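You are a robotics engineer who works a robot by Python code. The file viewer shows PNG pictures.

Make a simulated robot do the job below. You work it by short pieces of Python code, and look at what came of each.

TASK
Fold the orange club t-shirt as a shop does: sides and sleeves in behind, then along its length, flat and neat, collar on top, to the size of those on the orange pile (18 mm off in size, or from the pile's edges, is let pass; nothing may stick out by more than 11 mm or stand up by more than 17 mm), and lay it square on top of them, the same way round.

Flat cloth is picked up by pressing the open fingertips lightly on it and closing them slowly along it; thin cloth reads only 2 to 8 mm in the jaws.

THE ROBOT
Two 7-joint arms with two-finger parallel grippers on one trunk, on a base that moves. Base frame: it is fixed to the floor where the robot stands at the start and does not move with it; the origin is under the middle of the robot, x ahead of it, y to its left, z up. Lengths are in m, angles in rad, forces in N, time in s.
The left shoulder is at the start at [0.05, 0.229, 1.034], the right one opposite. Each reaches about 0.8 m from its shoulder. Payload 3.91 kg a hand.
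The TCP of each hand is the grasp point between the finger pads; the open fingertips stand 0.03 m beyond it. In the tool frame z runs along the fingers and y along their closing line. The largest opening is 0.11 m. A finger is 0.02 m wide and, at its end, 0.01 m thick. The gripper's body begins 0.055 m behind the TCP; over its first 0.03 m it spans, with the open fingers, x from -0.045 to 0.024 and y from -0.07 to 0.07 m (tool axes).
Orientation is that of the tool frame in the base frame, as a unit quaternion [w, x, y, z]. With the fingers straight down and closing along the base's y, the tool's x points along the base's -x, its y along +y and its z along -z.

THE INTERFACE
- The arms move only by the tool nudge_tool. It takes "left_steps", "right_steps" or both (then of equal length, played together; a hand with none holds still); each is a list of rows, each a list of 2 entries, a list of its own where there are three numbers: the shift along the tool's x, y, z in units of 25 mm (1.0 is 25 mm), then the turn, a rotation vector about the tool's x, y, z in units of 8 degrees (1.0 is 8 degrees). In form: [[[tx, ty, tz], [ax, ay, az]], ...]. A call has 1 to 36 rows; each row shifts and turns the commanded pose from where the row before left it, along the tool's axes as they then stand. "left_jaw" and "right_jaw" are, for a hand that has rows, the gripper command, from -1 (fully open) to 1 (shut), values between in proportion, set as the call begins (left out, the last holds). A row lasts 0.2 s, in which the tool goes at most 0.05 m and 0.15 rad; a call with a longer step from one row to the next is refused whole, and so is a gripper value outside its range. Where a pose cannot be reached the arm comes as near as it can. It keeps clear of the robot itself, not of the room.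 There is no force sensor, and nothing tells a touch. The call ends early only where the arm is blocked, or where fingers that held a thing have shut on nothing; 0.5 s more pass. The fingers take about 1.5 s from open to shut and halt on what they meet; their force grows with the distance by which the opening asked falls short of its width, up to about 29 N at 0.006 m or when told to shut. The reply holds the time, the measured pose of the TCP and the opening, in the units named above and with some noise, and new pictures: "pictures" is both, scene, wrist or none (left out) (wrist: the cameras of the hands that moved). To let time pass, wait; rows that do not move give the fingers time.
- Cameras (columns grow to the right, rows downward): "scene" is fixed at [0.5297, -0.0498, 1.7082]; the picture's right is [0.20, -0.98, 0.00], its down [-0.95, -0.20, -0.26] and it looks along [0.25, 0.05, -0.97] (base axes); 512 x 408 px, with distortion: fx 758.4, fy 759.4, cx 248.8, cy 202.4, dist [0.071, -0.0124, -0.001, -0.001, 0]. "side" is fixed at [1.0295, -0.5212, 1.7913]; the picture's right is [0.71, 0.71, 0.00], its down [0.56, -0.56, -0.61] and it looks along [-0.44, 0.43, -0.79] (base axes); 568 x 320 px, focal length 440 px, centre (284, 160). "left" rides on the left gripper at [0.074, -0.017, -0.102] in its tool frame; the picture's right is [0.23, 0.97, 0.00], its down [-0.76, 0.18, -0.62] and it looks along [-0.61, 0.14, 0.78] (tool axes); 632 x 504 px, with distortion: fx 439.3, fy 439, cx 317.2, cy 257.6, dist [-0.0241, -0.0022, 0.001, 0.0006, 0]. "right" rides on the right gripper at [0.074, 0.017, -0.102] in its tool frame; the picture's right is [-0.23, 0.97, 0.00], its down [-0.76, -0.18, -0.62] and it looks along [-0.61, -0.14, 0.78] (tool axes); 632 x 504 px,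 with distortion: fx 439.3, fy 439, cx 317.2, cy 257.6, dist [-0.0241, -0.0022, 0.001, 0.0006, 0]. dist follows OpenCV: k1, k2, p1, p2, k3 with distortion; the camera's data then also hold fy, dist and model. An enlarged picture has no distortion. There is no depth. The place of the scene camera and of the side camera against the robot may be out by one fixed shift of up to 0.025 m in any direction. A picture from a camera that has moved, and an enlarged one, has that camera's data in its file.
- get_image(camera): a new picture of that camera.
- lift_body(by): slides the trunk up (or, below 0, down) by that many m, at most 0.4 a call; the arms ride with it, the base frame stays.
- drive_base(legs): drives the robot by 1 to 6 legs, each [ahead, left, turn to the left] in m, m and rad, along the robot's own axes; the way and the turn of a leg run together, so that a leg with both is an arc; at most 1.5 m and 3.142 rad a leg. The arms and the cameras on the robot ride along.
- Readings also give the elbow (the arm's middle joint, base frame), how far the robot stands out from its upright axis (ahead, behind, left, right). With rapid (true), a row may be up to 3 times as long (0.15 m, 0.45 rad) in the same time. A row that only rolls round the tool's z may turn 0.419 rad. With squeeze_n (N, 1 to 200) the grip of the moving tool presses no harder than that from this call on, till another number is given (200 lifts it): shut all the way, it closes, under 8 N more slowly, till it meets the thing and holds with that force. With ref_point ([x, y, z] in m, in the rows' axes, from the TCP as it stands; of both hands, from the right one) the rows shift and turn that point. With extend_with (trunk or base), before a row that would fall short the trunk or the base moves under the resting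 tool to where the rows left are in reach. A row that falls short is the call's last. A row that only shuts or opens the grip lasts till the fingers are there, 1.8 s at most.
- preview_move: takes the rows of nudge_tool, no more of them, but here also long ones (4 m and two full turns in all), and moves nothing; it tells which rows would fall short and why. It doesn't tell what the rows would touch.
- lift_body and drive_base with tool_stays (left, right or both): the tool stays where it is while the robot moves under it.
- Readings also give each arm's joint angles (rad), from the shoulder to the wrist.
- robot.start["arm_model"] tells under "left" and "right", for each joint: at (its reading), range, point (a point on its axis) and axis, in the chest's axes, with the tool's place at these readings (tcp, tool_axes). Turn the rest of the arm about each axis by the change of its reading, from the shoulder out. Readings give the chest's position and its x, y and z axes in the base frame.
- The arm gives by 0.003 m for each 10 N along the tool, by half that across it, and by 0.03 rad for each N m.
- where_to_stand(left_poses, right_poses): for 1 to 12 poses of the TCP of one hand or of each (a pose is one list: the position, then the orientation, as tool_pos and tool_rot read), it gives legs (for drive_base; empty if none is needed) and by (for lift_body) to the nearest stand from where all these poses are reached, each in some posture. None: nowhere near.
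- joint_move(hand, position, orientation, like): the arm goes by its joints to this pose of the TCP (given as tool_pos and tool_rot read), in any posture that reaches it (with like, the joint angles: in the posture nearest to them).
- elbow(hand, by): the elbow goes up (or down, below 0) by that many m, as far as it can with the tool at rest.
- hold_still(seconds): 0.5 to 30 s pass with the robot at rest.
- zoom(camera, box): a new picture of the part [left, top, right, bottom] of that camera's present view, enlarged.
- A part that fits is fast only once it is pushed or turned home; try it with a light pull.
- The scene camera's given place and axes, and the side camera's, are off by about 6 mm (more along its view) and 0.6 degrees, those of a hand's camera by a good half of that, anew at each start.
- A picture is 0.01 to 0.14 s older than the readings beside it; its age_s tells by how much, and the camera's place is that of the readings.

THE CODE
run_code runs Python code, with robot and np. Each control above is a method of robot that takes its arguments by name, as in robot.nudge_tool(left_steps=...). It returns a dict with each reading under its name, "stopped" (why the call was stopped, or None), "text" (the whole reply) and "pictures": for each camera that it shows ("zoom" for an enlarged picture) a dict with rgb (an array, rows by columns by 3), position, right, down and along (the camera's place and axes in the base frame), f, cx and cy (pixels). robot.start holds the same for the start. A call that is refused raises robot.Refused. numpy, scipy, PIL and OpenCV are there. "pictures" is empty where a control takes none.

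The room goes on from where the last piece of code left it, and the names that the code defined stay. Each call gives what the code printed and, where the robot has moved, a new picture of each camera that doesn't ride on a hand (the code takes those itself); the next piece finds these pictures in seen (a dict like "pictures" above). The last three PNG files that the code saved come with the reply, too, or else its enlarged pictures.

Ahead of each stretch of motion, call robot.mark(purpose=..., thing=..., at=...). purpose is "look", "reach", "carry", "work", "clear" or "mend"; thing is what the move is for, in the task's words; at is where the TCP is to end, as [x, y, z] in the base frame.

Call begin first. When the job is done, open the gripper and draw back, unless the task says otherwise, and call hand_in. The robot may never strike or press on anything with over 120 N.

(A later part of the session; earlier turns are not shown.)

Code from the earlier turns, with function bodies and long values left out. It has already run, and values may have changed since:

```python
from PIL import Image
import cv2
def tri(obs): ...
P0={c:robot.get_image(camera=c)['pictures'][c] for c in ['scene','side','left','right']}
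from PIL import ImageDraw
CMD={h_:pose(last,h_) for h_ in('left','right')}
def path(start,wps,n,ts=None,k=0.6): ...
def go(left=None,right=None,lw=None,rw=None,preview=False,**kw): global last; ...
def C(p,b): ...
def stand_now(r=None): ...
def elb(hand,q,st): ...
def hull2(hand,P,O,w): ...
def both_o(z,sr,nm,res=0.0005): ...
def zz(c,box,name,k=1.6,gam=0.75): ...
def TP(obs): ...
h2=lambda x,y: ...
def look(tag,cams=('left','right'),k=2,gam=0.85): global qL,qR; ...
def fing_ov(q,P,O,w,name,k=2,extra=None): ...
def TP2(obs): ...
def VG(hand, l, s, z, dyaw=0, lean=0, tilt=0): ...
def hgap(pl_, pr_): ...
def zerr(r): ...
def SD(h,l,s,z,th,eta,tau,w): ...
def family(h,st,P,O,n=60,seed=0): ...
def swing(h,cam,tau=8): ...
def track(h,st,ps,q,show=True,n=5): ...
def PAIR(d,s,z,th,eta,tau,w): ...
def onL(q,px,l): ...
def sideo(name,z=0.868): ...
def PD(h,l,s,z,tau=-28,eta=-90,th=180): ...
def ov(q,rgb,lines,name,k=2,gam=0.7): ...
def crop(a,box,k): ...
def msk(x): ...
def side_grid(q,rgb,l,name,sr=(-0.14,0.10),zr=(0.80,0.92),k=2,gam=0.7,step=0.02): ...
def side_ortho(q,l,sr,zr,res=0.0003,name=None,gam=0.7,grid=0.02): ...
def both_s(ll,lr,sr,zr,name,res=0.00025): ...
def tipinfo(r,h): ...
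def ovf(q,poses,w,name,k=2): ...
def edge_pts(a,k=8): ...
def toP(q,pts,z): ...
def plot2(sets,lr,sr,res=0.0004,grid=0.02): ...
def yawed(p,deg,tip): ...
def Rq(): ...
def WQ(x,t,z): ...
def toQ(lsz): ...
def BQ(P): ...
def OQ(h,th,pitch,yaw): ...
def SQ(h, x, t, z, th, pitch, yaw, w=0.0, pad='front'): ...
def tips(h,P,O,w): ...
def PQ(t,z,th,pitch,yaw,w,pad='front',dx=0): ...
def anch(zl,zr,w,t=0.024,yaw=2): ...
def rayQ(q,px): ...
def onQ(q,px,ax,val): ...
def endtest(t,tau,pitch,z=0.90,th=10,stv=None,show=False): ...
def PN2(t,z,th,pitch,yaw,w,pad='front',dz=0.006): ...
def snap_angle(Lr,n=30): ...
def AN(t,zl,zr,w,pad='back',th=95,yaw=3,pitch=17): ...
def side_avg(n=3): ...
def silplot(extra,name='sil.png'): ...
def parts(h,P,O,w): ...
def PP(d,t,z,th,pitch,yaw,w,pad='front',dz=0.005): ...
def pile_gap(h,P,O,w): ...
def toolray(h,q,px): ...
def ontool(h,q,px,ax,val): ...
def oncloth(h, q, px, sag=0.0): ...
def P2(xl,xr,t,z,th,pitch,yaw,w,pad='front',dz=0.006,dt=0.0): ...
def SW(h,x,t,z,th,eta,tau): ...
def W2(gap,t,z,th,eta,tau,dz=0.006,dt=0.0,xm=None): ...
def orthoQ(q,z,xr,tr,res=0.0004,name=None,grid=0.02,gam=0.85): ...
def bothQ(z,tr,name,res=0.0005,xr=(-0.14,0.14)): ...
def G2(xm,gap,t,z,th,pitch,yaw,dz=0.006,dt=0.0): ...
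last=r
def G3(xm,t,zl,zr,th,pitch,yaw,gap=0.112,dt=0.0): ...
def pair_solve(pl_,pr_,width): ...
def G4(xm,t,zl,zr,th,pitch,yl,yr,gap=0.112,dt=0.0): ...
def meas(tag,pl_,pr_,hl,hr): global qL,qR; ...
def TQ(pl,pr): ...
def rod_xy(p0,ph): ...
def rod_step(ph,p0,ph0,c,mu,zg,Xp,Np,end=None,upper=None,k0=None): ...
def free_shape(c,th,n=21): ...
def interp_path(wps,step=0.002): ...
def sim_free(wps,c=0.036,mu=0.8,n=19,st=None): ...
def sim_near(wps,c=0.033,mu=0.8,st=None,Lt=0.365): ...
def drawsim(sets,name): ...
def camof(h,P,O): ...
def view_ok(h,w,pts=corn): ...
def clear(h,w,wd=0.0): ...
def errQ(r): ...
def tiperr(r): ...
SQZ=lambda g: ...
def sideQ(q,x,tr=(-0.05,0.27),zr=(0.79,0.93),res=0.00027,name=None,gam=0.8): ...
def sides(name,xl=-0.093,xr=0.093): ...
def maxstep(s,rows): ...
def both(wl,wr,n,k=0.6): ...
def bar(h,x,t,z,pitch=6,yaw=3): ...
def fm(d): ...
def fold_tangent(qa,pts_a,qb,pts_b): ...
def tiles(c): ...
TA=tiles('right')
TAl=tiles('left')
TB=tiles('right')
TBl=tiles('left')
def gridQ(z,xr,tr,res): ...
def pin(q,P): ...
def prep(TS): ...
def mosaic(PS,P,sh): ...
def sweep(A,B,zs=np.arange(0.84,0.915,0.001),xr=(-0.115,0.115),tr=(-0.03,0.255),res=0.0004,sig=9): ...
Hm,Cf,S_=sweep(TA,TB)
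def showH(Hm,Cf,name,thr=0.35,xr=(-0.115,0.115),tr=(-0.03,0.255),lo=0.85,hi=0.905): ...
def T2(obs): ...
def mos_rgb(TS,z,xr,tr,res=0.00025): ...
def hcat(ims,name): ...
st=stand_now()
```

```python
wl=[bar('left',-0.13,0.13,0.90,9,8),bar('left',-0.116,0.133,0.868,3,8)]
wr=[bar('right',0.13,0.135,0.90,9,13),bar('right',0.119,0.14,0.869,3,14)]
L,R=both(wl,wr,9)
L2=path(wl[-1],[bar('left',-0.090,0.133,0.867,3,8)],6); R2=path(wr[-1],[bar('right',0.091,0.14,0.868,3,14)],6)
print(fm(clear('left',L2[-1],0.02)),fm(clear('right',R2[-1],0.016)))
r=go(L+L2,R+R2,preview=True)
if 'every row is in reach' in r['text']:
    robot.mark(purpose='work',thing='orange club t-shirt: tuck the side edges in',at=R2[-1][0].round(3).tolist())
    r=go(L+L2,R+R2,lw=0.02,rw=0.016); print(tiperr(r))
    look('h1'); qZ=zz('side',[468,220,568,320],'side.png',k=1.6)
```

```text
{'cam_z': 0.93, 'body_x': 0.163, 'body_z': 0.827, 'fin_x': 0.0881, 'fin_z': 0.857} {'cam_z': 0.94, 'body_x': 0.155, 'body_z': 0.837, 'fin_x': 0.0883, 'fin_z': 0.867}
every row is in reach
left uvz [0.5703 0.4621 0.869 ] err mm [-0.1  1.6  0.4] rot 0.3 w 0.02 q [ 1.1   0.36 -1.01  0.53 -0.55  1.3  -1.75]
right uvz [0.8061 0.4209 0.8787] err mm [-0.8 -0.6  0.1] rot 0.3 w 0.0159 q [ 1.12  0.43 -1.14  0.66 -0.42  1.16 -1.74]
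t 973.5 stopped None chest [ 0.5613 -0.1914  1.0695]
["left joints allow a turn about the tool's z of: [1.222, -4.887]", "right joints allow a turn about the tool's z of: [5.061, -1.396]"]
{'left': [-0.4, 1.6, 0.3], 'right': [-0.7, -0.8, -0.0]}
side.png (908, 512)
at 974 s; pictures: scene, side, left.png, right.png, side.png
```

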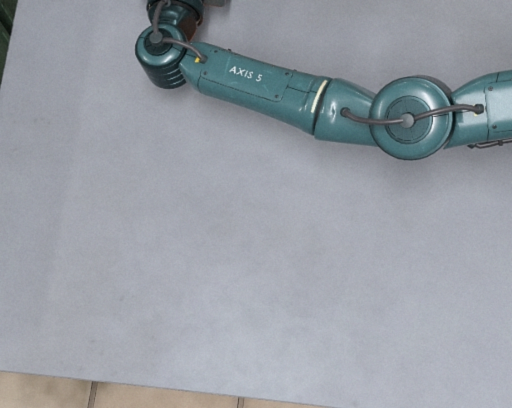

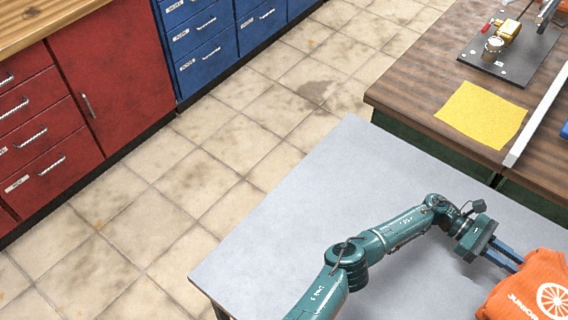

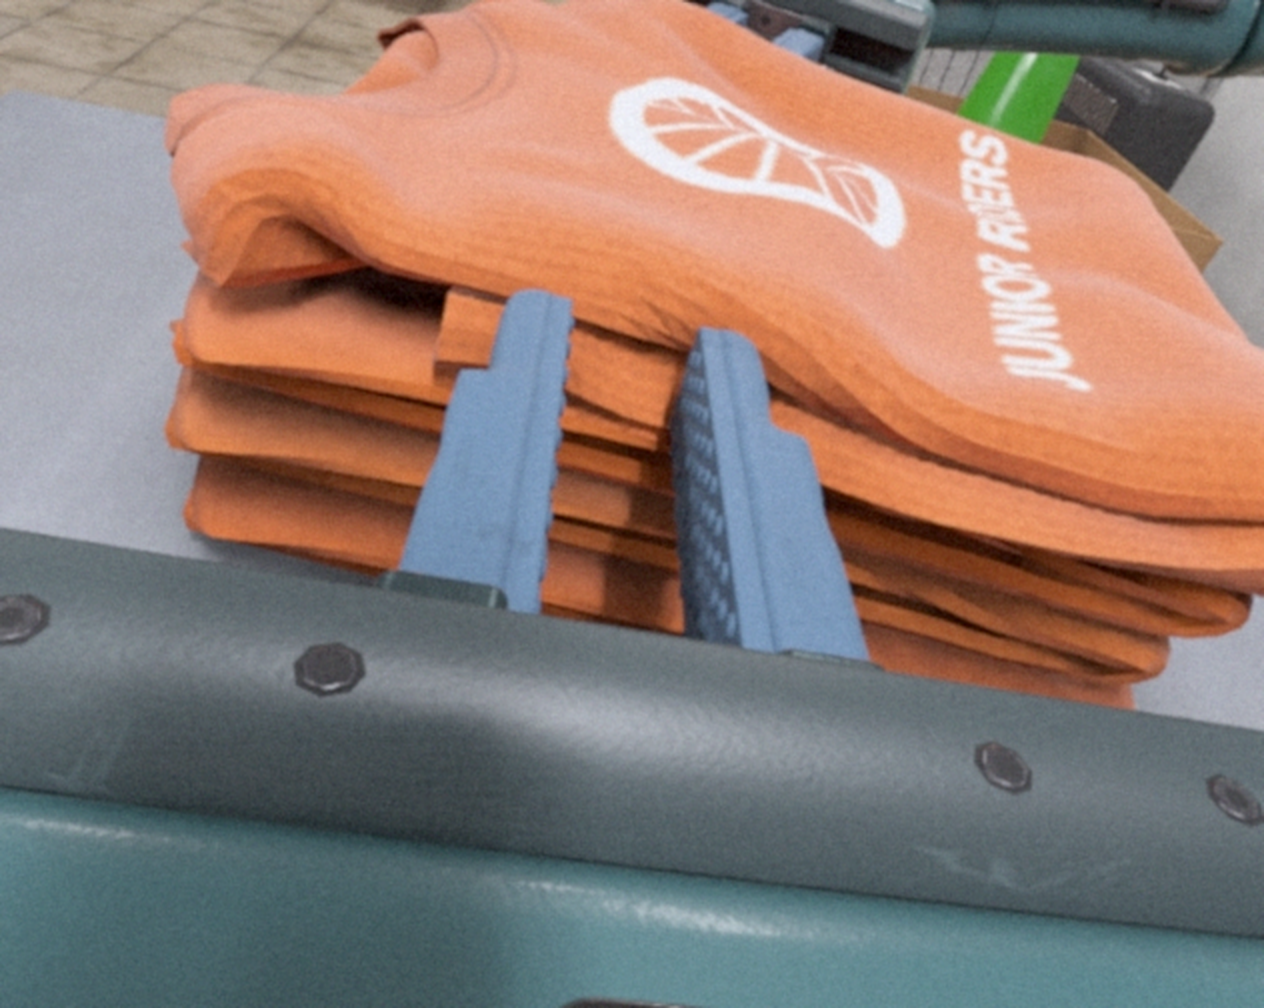

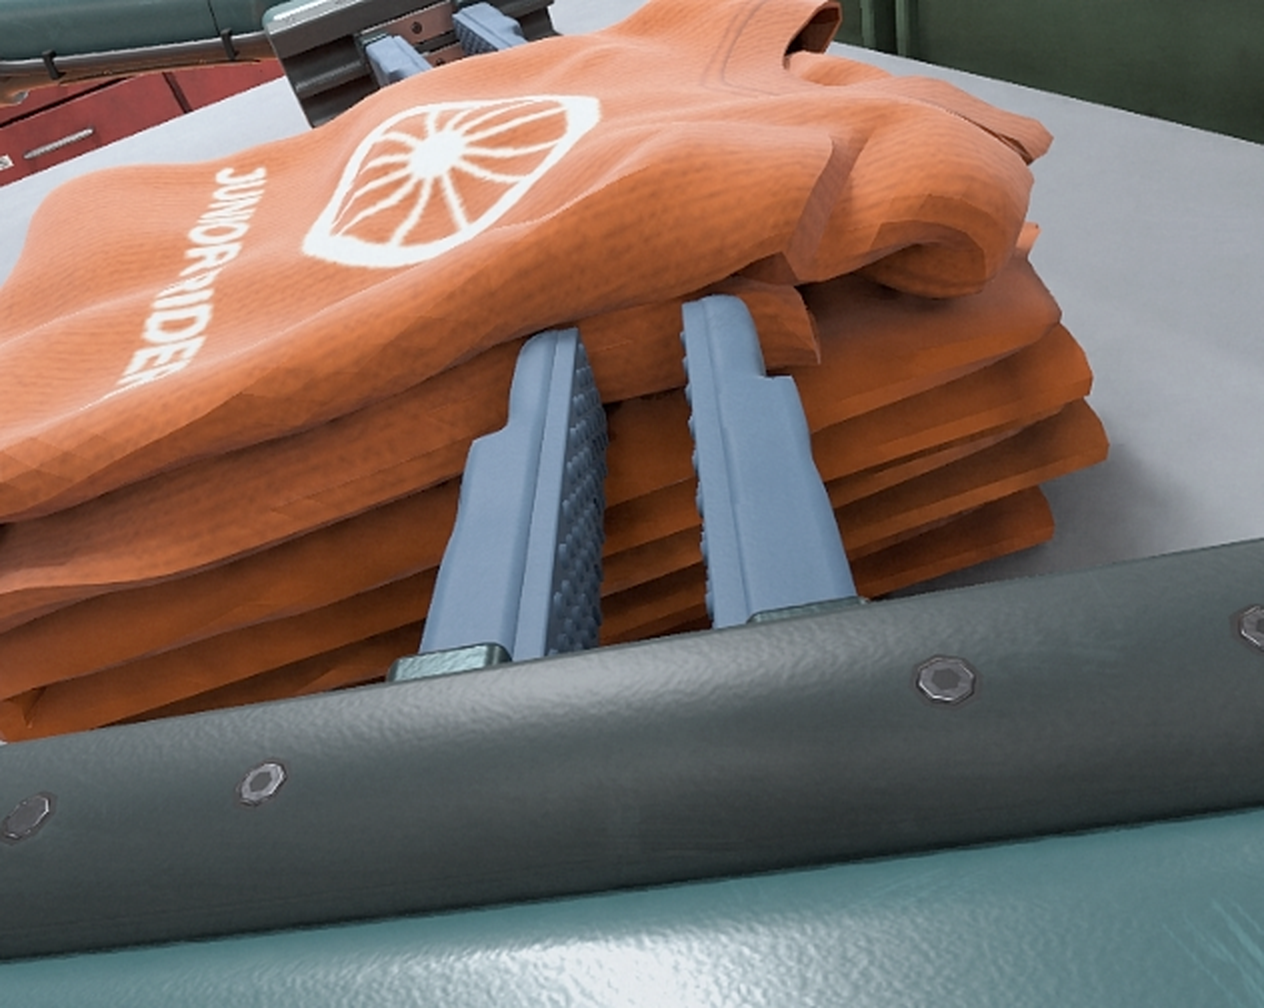

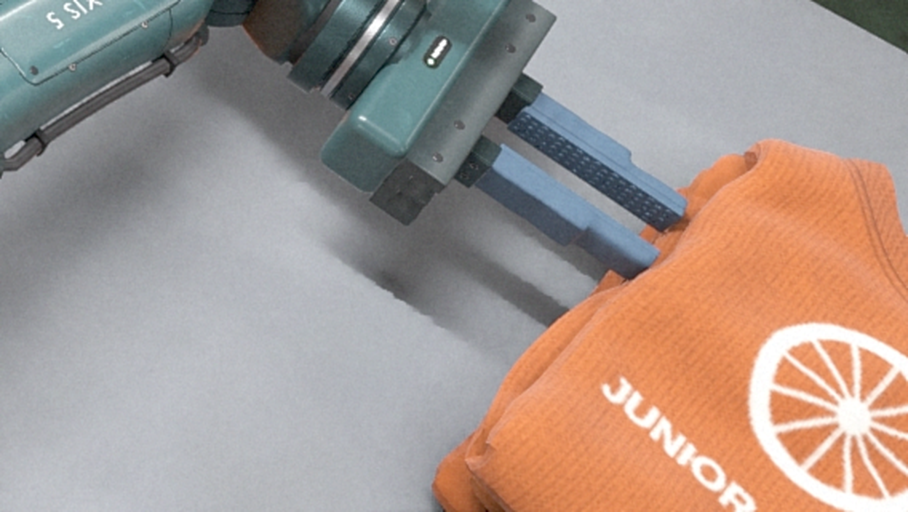

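```python
wl=[bar('left',-0.093,0.133,0.872,3,8),bar('left',-0.118,0.13,0.885,6,8),SQ('left',-0.135,0.075,0.96,270,21,6,0,'mid')]
wr=[bar('right',0.097,0.14,0.871,3,14),bar('right',0.12,0.135,0.885,6,13),SQ('right',0.135,0.075,0.968,270,21,10,0,'mid')]
L,R=both(wl,wr,13); robot.mark(purpose='look',thing='orange club t-shirt: side edges',at=wr[-1][0].round(3).tolist())
r=go(L,R,lw=0.0,rw=0.0); look('h2'); TC=tiles('right'); TCl=tiles('left')
hcat([mos_rgb(TAl,0.856,(-0.13,-0.055),(-0.03,0.25)),mos_rgb(TCl,0.856,(-0.13,-0.055),(-0.03,0.25)),mos_rgb(TA,0.866,(0.055,0.13),(-0.03,0.25)),mos_rgb(TC,0.866,(0.055,0.13),(-0.03,0.25))],'o1.png')
```

```text
left uvz [0.5179 0.4137 0.9707] err mm [ 0.1  1.4 -0.1] rot 0.1 w 0.0 q [ 1.29  0.77 -1.18  1.21 -0.72  1.15 -1.26]
right uvz [0.8367 0.352  0.9789] err mm [-1.  -0.3  0.1] rot 0.3 w 0.0 q [ 1.4   0.8  -1.34  1.23 -0.61  1.08 -1.29]
t 977.4 stopped None chest [ 0.5613 -0.1913  1.0694]
["left joints allow a turn about the tool's z of: [1.92, -4.887]", "right joints allow a turn about the tool's z of: [4.887, -1.92]"]
at 977 s; pictures: scene, side, left.png, right.png, o1.png
```

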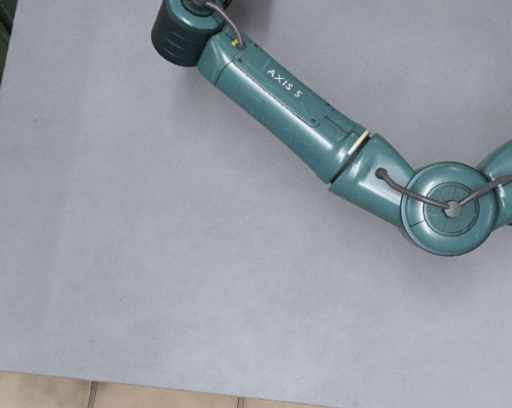

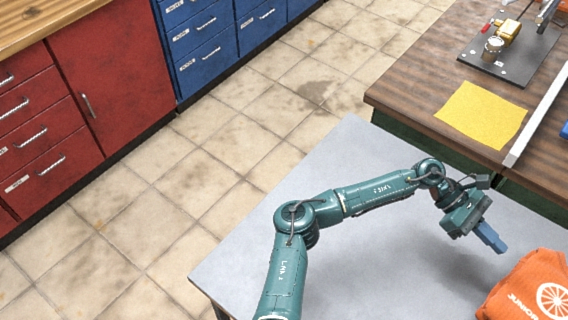

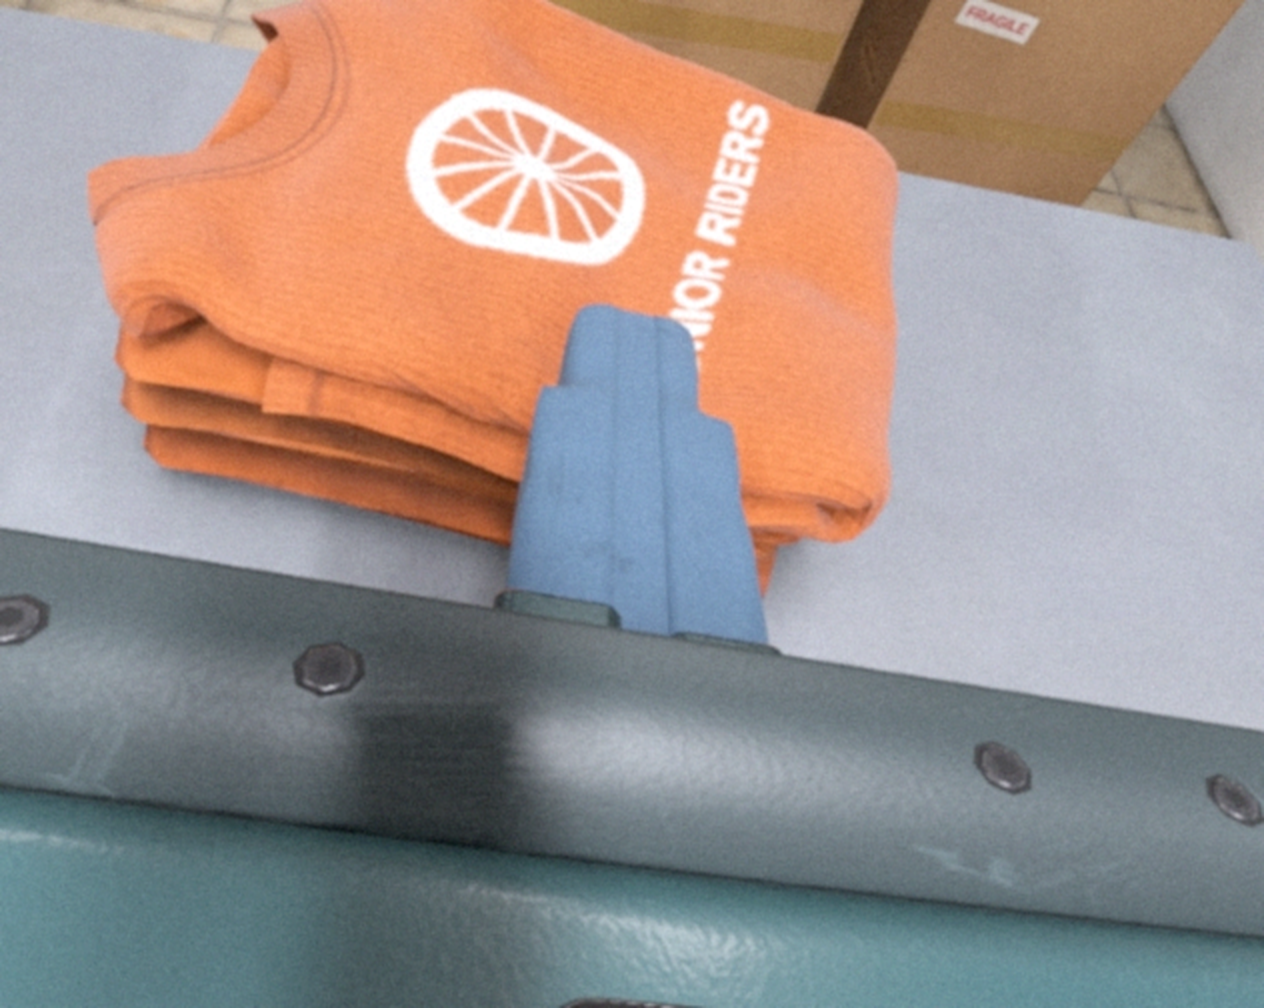

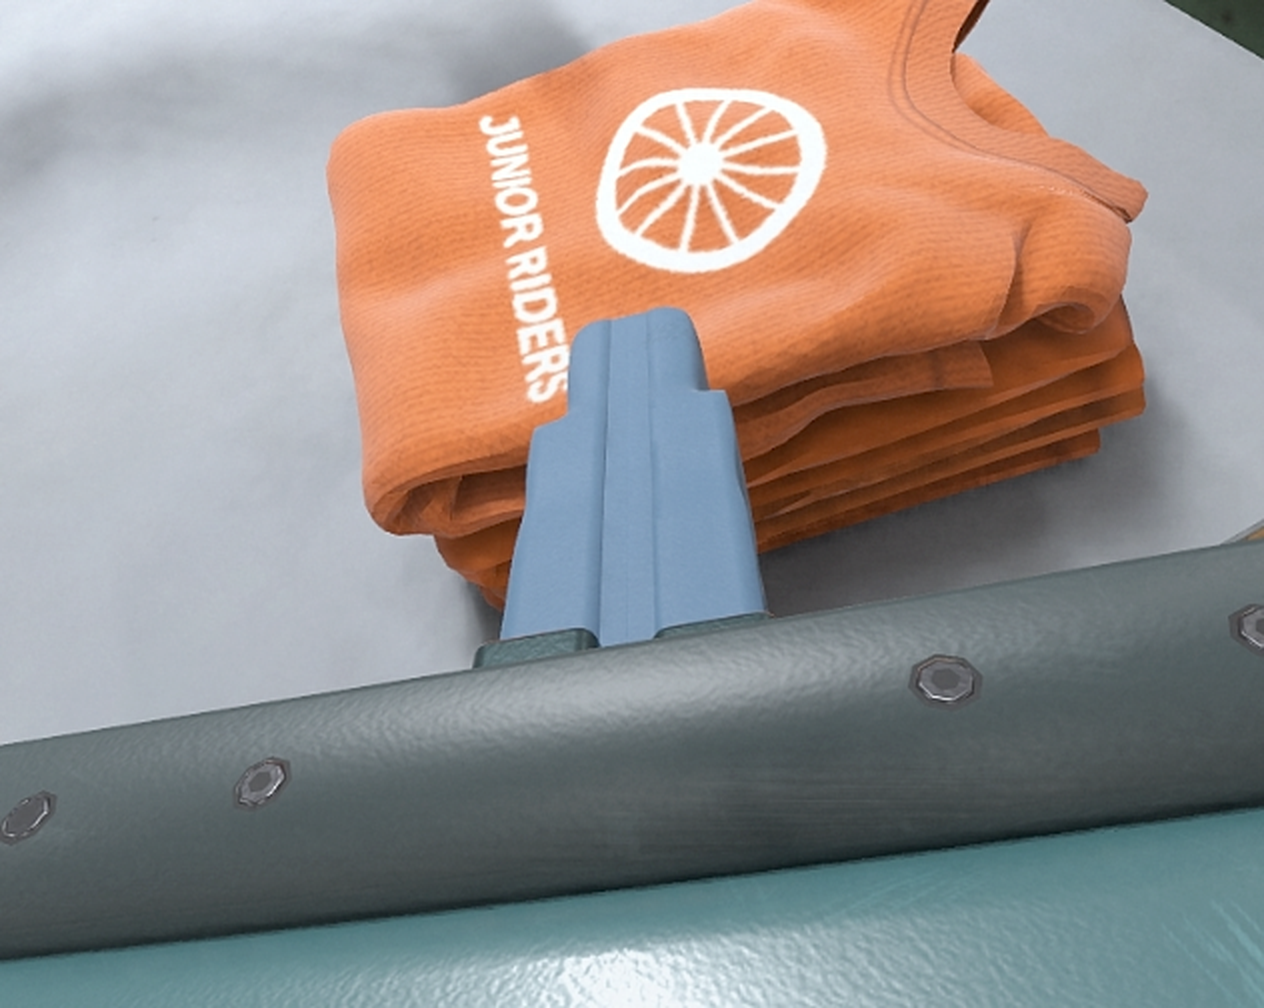

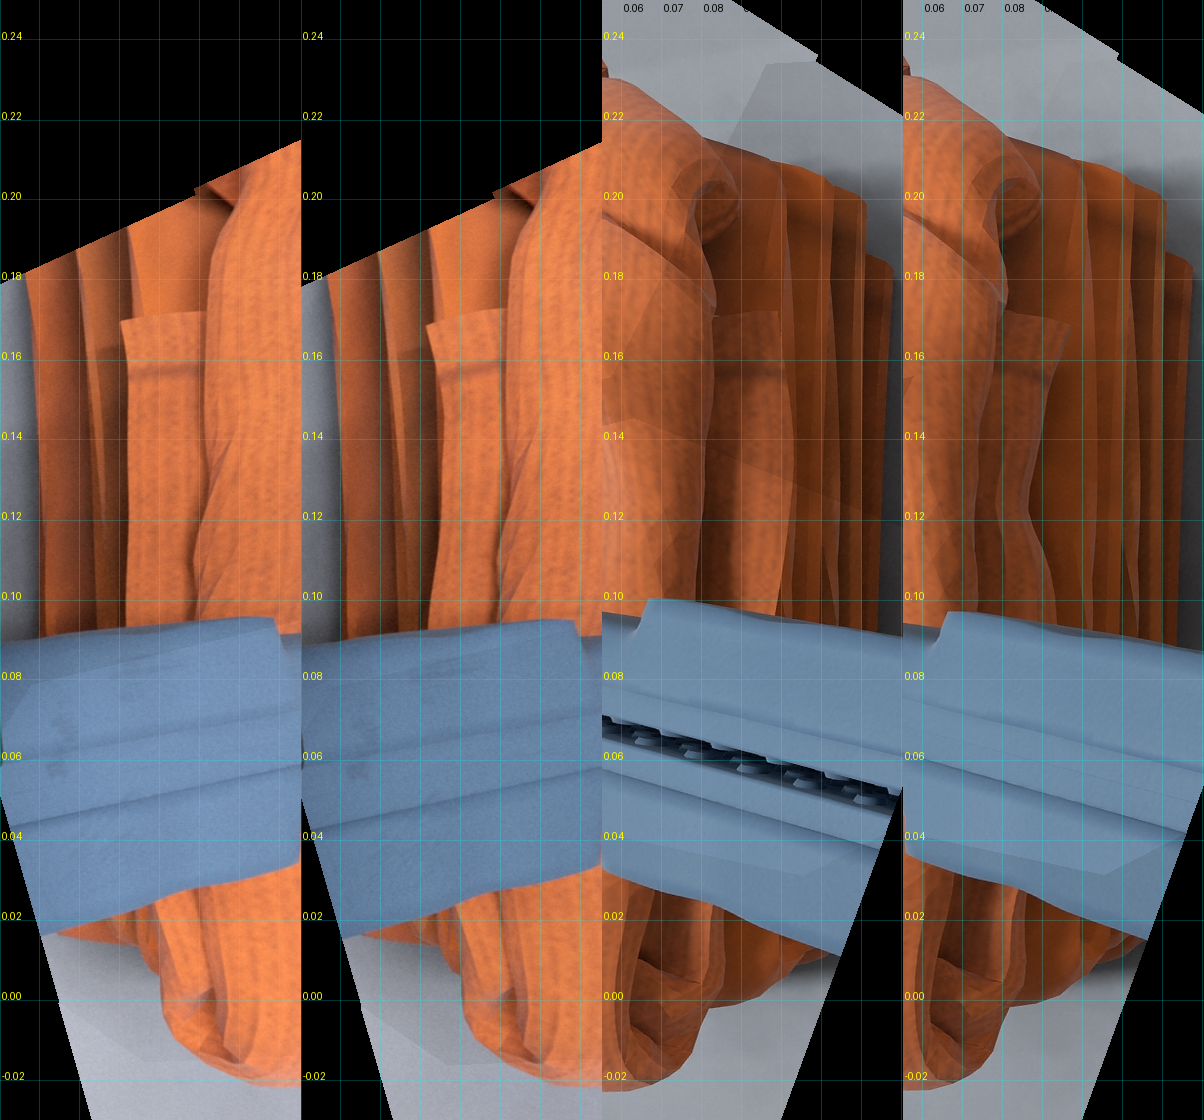

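```python
wl=[SQ('left',-0.135,0.125,0.955,270,20,8,0,'mid')]; wr=[SQ('right',0.135,0.125,0.963,270,20,13,0,'mid')]
L,R=both(wl,wr,4); r=go(L,R); look('h3',cams=()); TD=tiles('right'); TDl=tiles('left')
Hm,Cf,S_=sweep(TC,TD); showH(Hm,Cf,'h.png')
Hl,Cl,_=sweep(TCl,TDl,sig=12); showH(Hl,Cl,'hl.png',thr=0.25)
hcat([mos_rgb(TBl,0.856,(-0.13,-0.055),(-0.03,0.25)),mos_rgb(TDl,0.856,(-0.13,-0.055),(-0.03,0.25)),mos_rgb(TB,0.866,(0.055,0.13),(-0.03,0.25)),mos_rgb(TD,0.866,(0.055,0.13),(-0.03,0.25))],'o1.png')
```

```text
left uvz [0.5269 0.4618 0.9654] err mm [0.4 1.3 0.1] rot 0.3 w 0.0 q [ 1.33  0.6  -1.16  0.89 -0.72  1.24 -1.36]
right uvz [0.8451 0.3987 0.9732] err mm [-1.1 -1.2 -0.1] rot 0.2 w 0.0 q [ 1.4   0.65 -1.32  0.96 -0.61  1.13 -1.35]
t 978.7 stopped None chest [ 0.5613 -0.1914  1.0694]
["left joints allow a turn about the tool's z of: [1.745, -4.712]", "right joints allow a turn about the tool's z of: [4.887, -1.745]"]
at 979 s; pictures: scene, side, h.png, hl.png, o1.png
```

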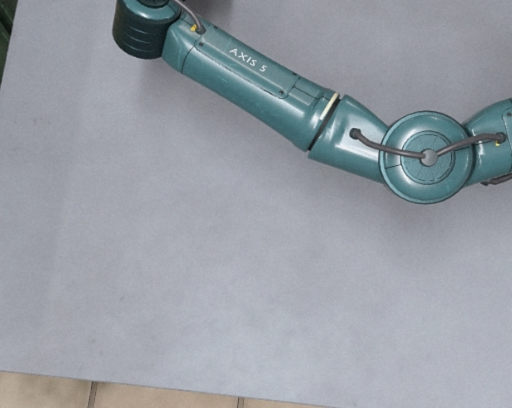

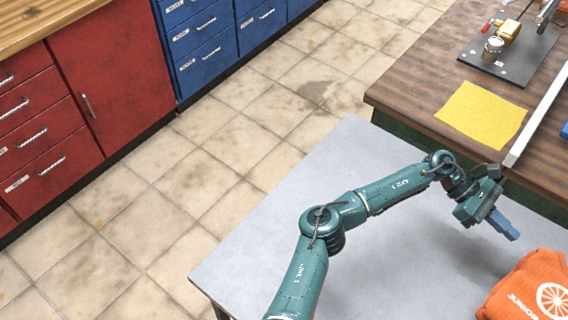

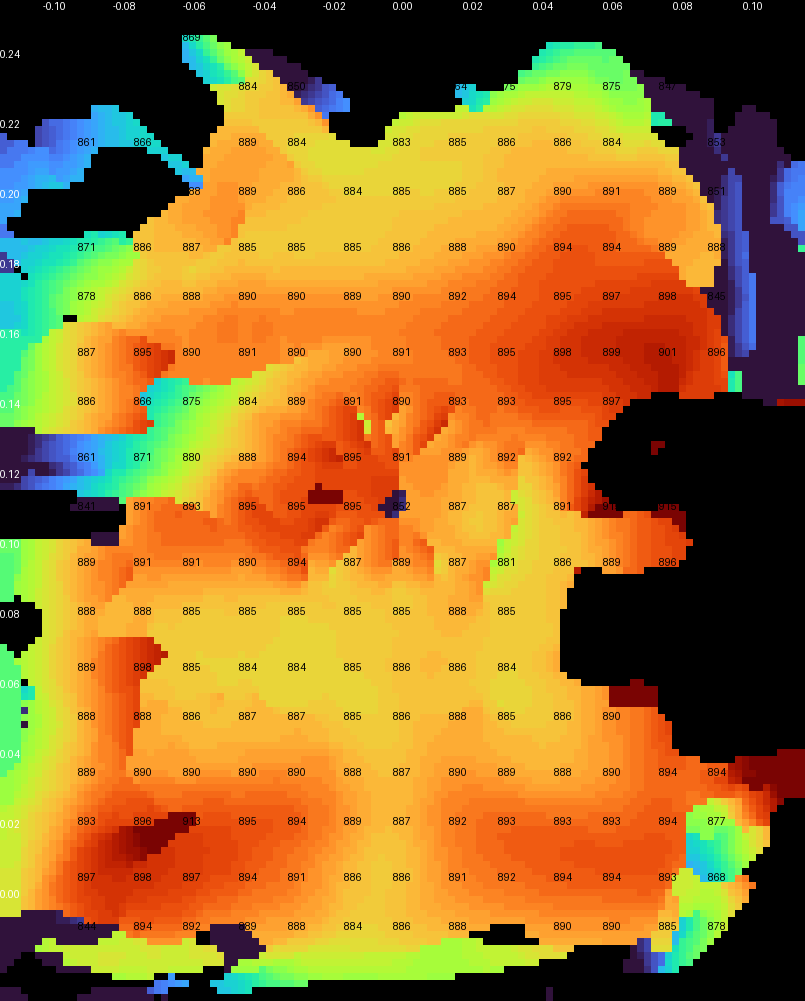

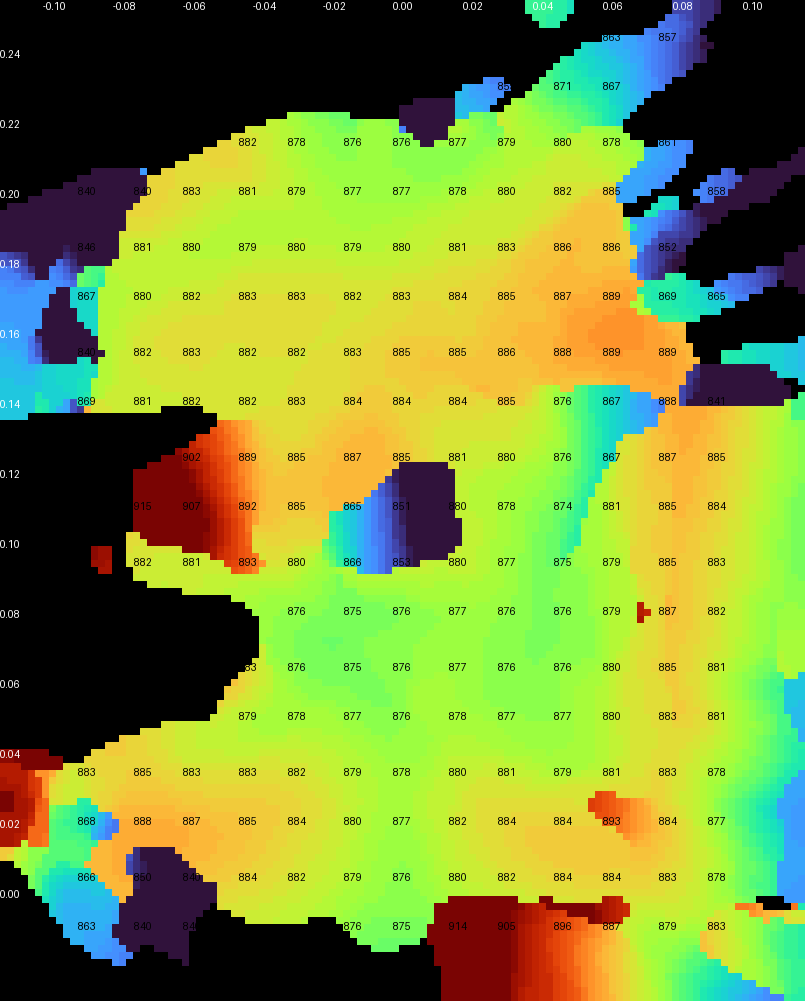

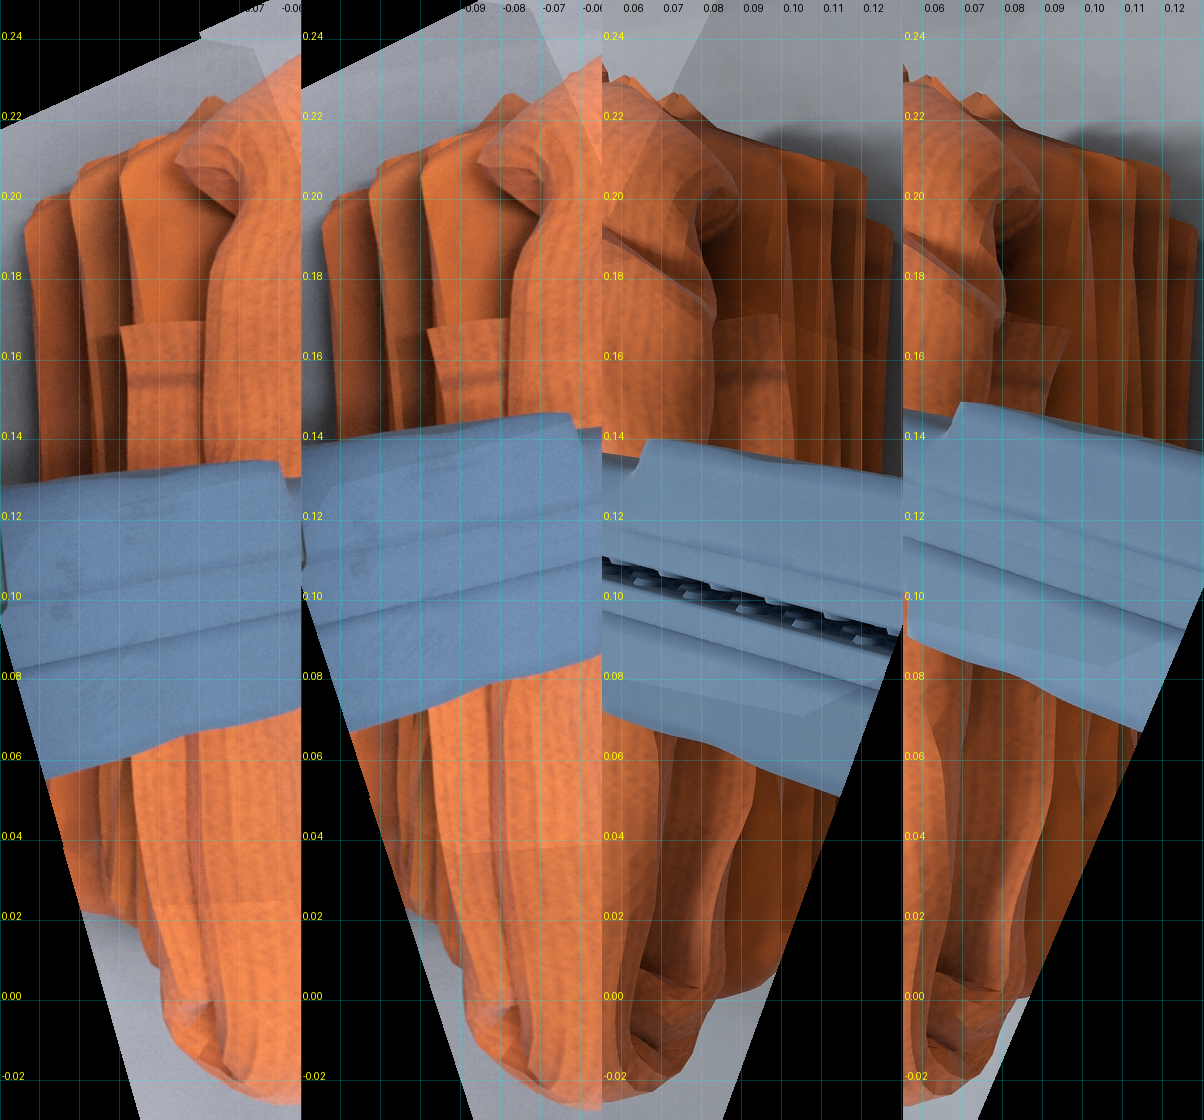

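```python
wl=[bar('left',-0.126,0.158,0.895,9,14),bar('left',-0.112,0.162,0.8665,3,15)]
wr=[bar('right',0.075,0.152,0.93,8,14),bar('right',0.048,0.155,0.905,3,14)]
L,R=both(wl,wr,9)
L2=path(wl[-1],[bar('left',-0.089,0.162,0.8655,3,15)],6); R2=path(wr[-1],[bar('right',0.046,0.155,0.892,2,14),bar('right',0.041,0.155,0.8775,2,14)],6)
print(fm(clear('left',L2[-1],0.0)),fm(clear('right',R2[-1],0.008)))
r=go(L+L2,R+R2,preview=True)
if 'every row is in reach' in r['text']:
    robot.mark(purpose='work',thing='orange club t-shirt: press the right chest, tuck the left hem corner in',at=R2[-1][0].round(3).tolist())
    r=go(L+L2,R+R2,lw=0.0,rw=0.012); print(tiperr(r))
    look('h4'); qZ=zz('side',[468,220,568,320],'side.png',k=1.6)
```

```text
{'cam_z': 0.929, 'body_x': 0.152, 'body_z': 0.825, 'fin_x': 0.0881, 'fin_z': 0.856} {'cam_z': 0.947, 'body_x': 0.106, 'body_z': 0.844, 'fin_x': 0.0395, 'fin_z': 0.877}
every row is in reach
left uvz [0.5771 0.4864 0.8669] err mm [ 0.4  1.2 -0.2] rot 0.2 w 0.0 q [ 1.11  0.32 -0.98  0.48 -0.56  1.2  -1.76]
right uvz [0.7609 0.4446 0.8903] err mm [ 0.4 -0.5  2.8] rot 0.3 w 0.012 q [ 1.15  0.3  -1.11  0.57 -0.44  1.12 -1.74]
t 982.2 stopped None chest [ 0.5613 -0.1918  1.0695]
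["left joints allow a turn about the tool's z of: [1.222, -4.887]", "right joints allow a turn about the tool's z of: [4.887, -1.222]"]
{'left': [0.2, 1.2, -0.2], 'right': [0.5, -0.4, 2.9]}
side.png (908, 512)
at 986 s; pictures: scene, side, left.png, right.png, side.png
```

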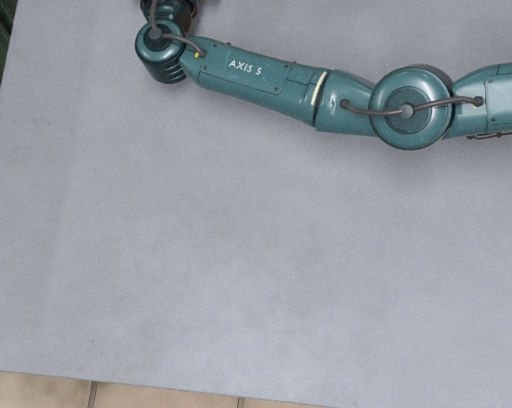

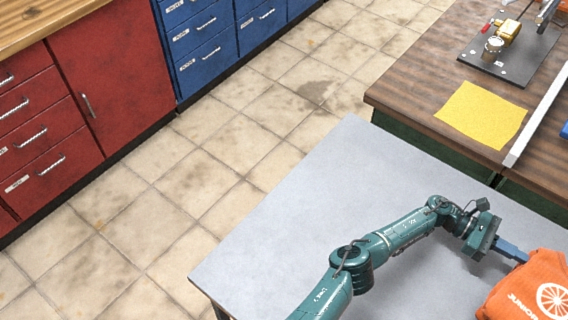

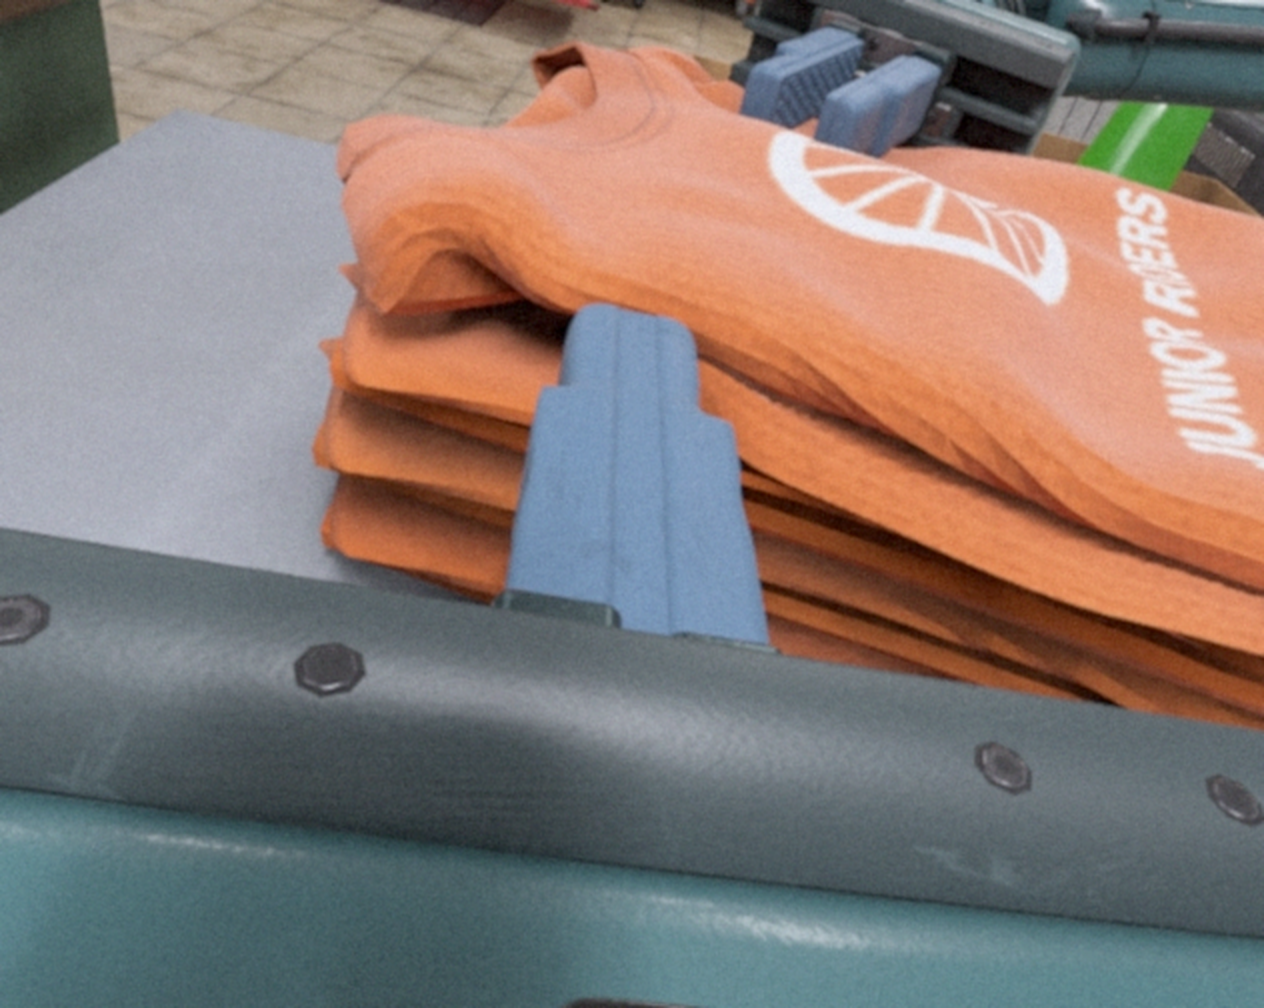

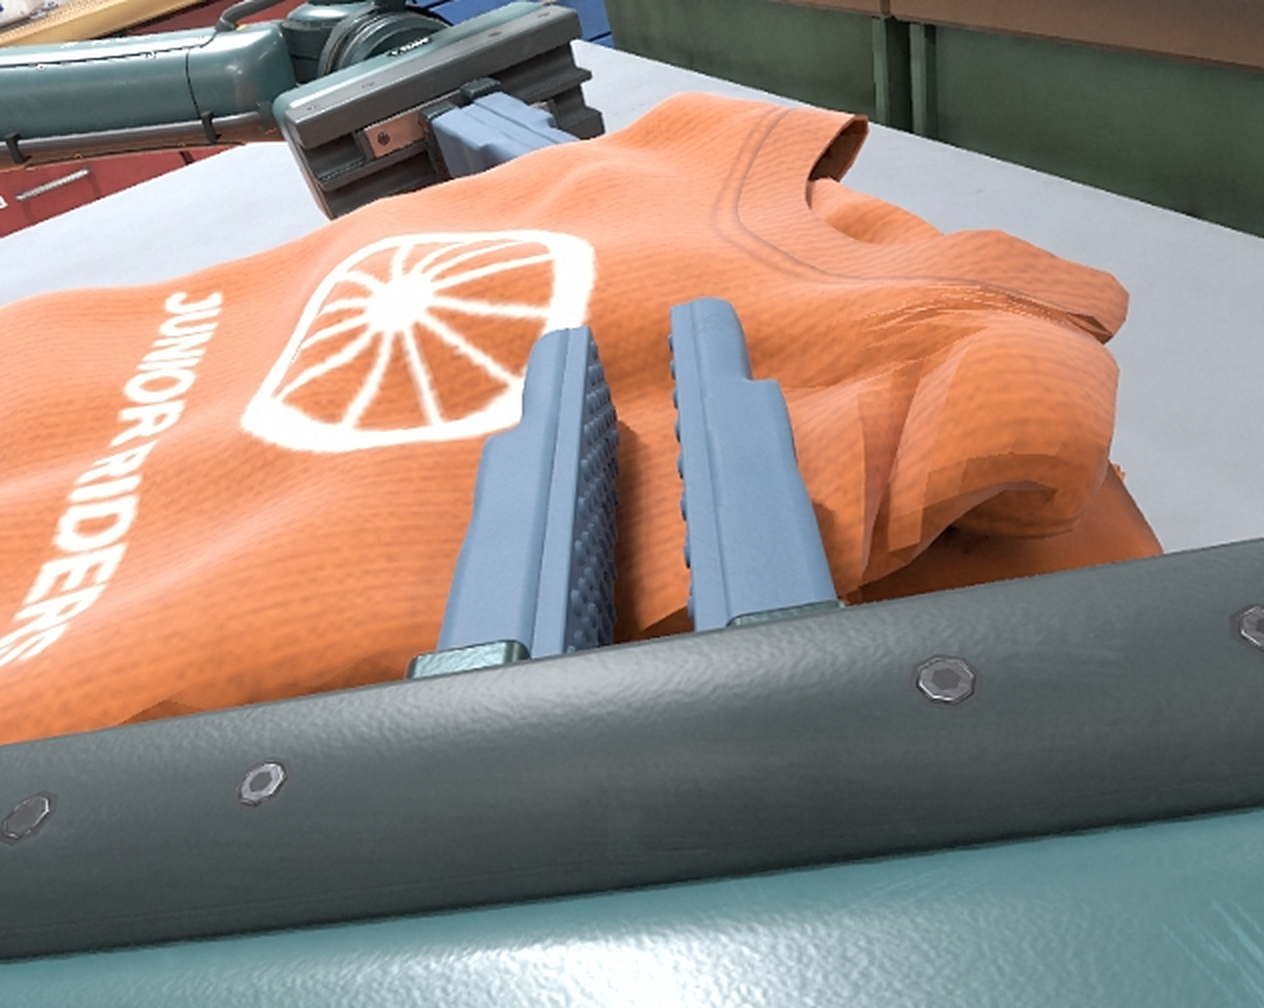

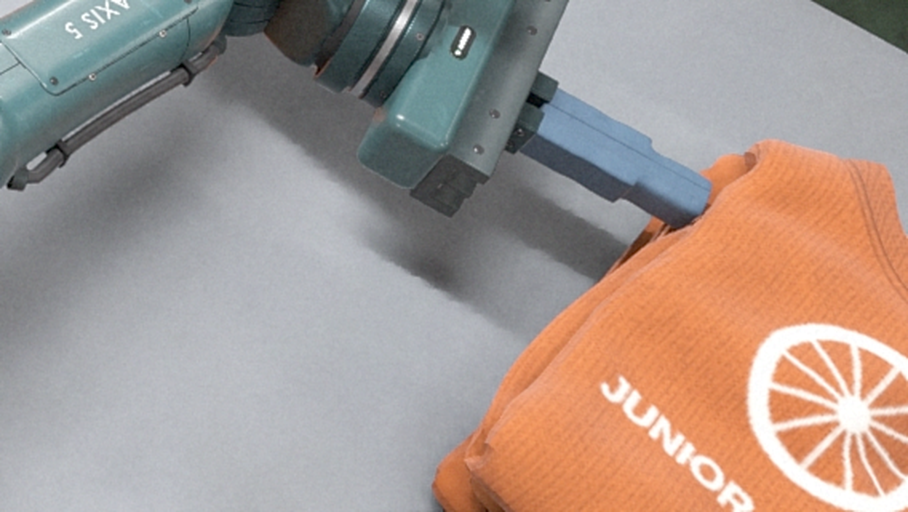

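```python
wl=[bar('left',-0.096,0.162,0.868,3,15),bar('left',-0.116,0.15,0.874,4,12),bar('left',-0.114,0.08,0.8665,3,1)]
wr=[bar('right',0.041,0.155,0.902,3,14),bar('right',0.040,0.135,0.914,3,11),bar('right',0.038,0.102,0.903,3,5)]
L,R=both(wl,wr,10)
L2=path(wl[-1],[bar('left',-0.090,0.078,0.8655,3,0)],6); R2=path(wr[-1],[bar('right',0.037,0.10,0.892,2,5),bar('right',0.034,0.10,0.8765,2,5)],6)
print(fm(clear('left',L2[-1],0.02)),fm(clear('right',R2[-1],0.012)))
r=go(L+L2,R+R2,preview=True)
if 'every row is in reach' in r['text']:
    robot.mark(purpose='work',thing='orange club t-shirt: tuck the left edge in, press the right side',at=R2[-1][0].round(3).tolist())
    r=go(L+L2,R+R2,lw=0.018); print(tiperr(r))
    look('h5'); qZ=zz('side',[468,220,568,320],'side.png',k=1.6)
```

```text
{'cam_z': 0.929, 'body_x': 0.174, 'body_z': 0.825, 'fin_x': 0.0895, 'fin_z': 0.856} {'cam_z': 0.946, 'body_x': 0.112, 'body_z': 0.843, 'fin_x': 0.0331, 'fin_z': 0.876}
every row is in reach
left uvz [0.5613 0.4119 0.8672] err mm [0.3 1.4 0.1] rot 0.2 w 0.0179 q [ 1.03  0.48 -1.03  0.8  -0.54  1.33 -1.71]
right uvz [0.7453 0.3968 0.8884] err mm [-0.1  0.1  1.9] rot 0.2 w 0.012 q [ 1.11  0.41 -1.17  0.8  -0.41  1.16 -1.72]
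t 993.5 stopped None chest [ 0.5611 -0.1915  1.0699]
["left joints allow a turn about the tool's z of: [1.396, -5.061]", "right joints allow a turn about the tool's z of: [5.061, -1.396]"]
{'left': [0.0, 1.4, 0.1], 'right': [-0.1, 0.1, 1.8]}
side.png (908, 512)
at 994 s; pictures: scene, side, left.png, right.png, side.png
```

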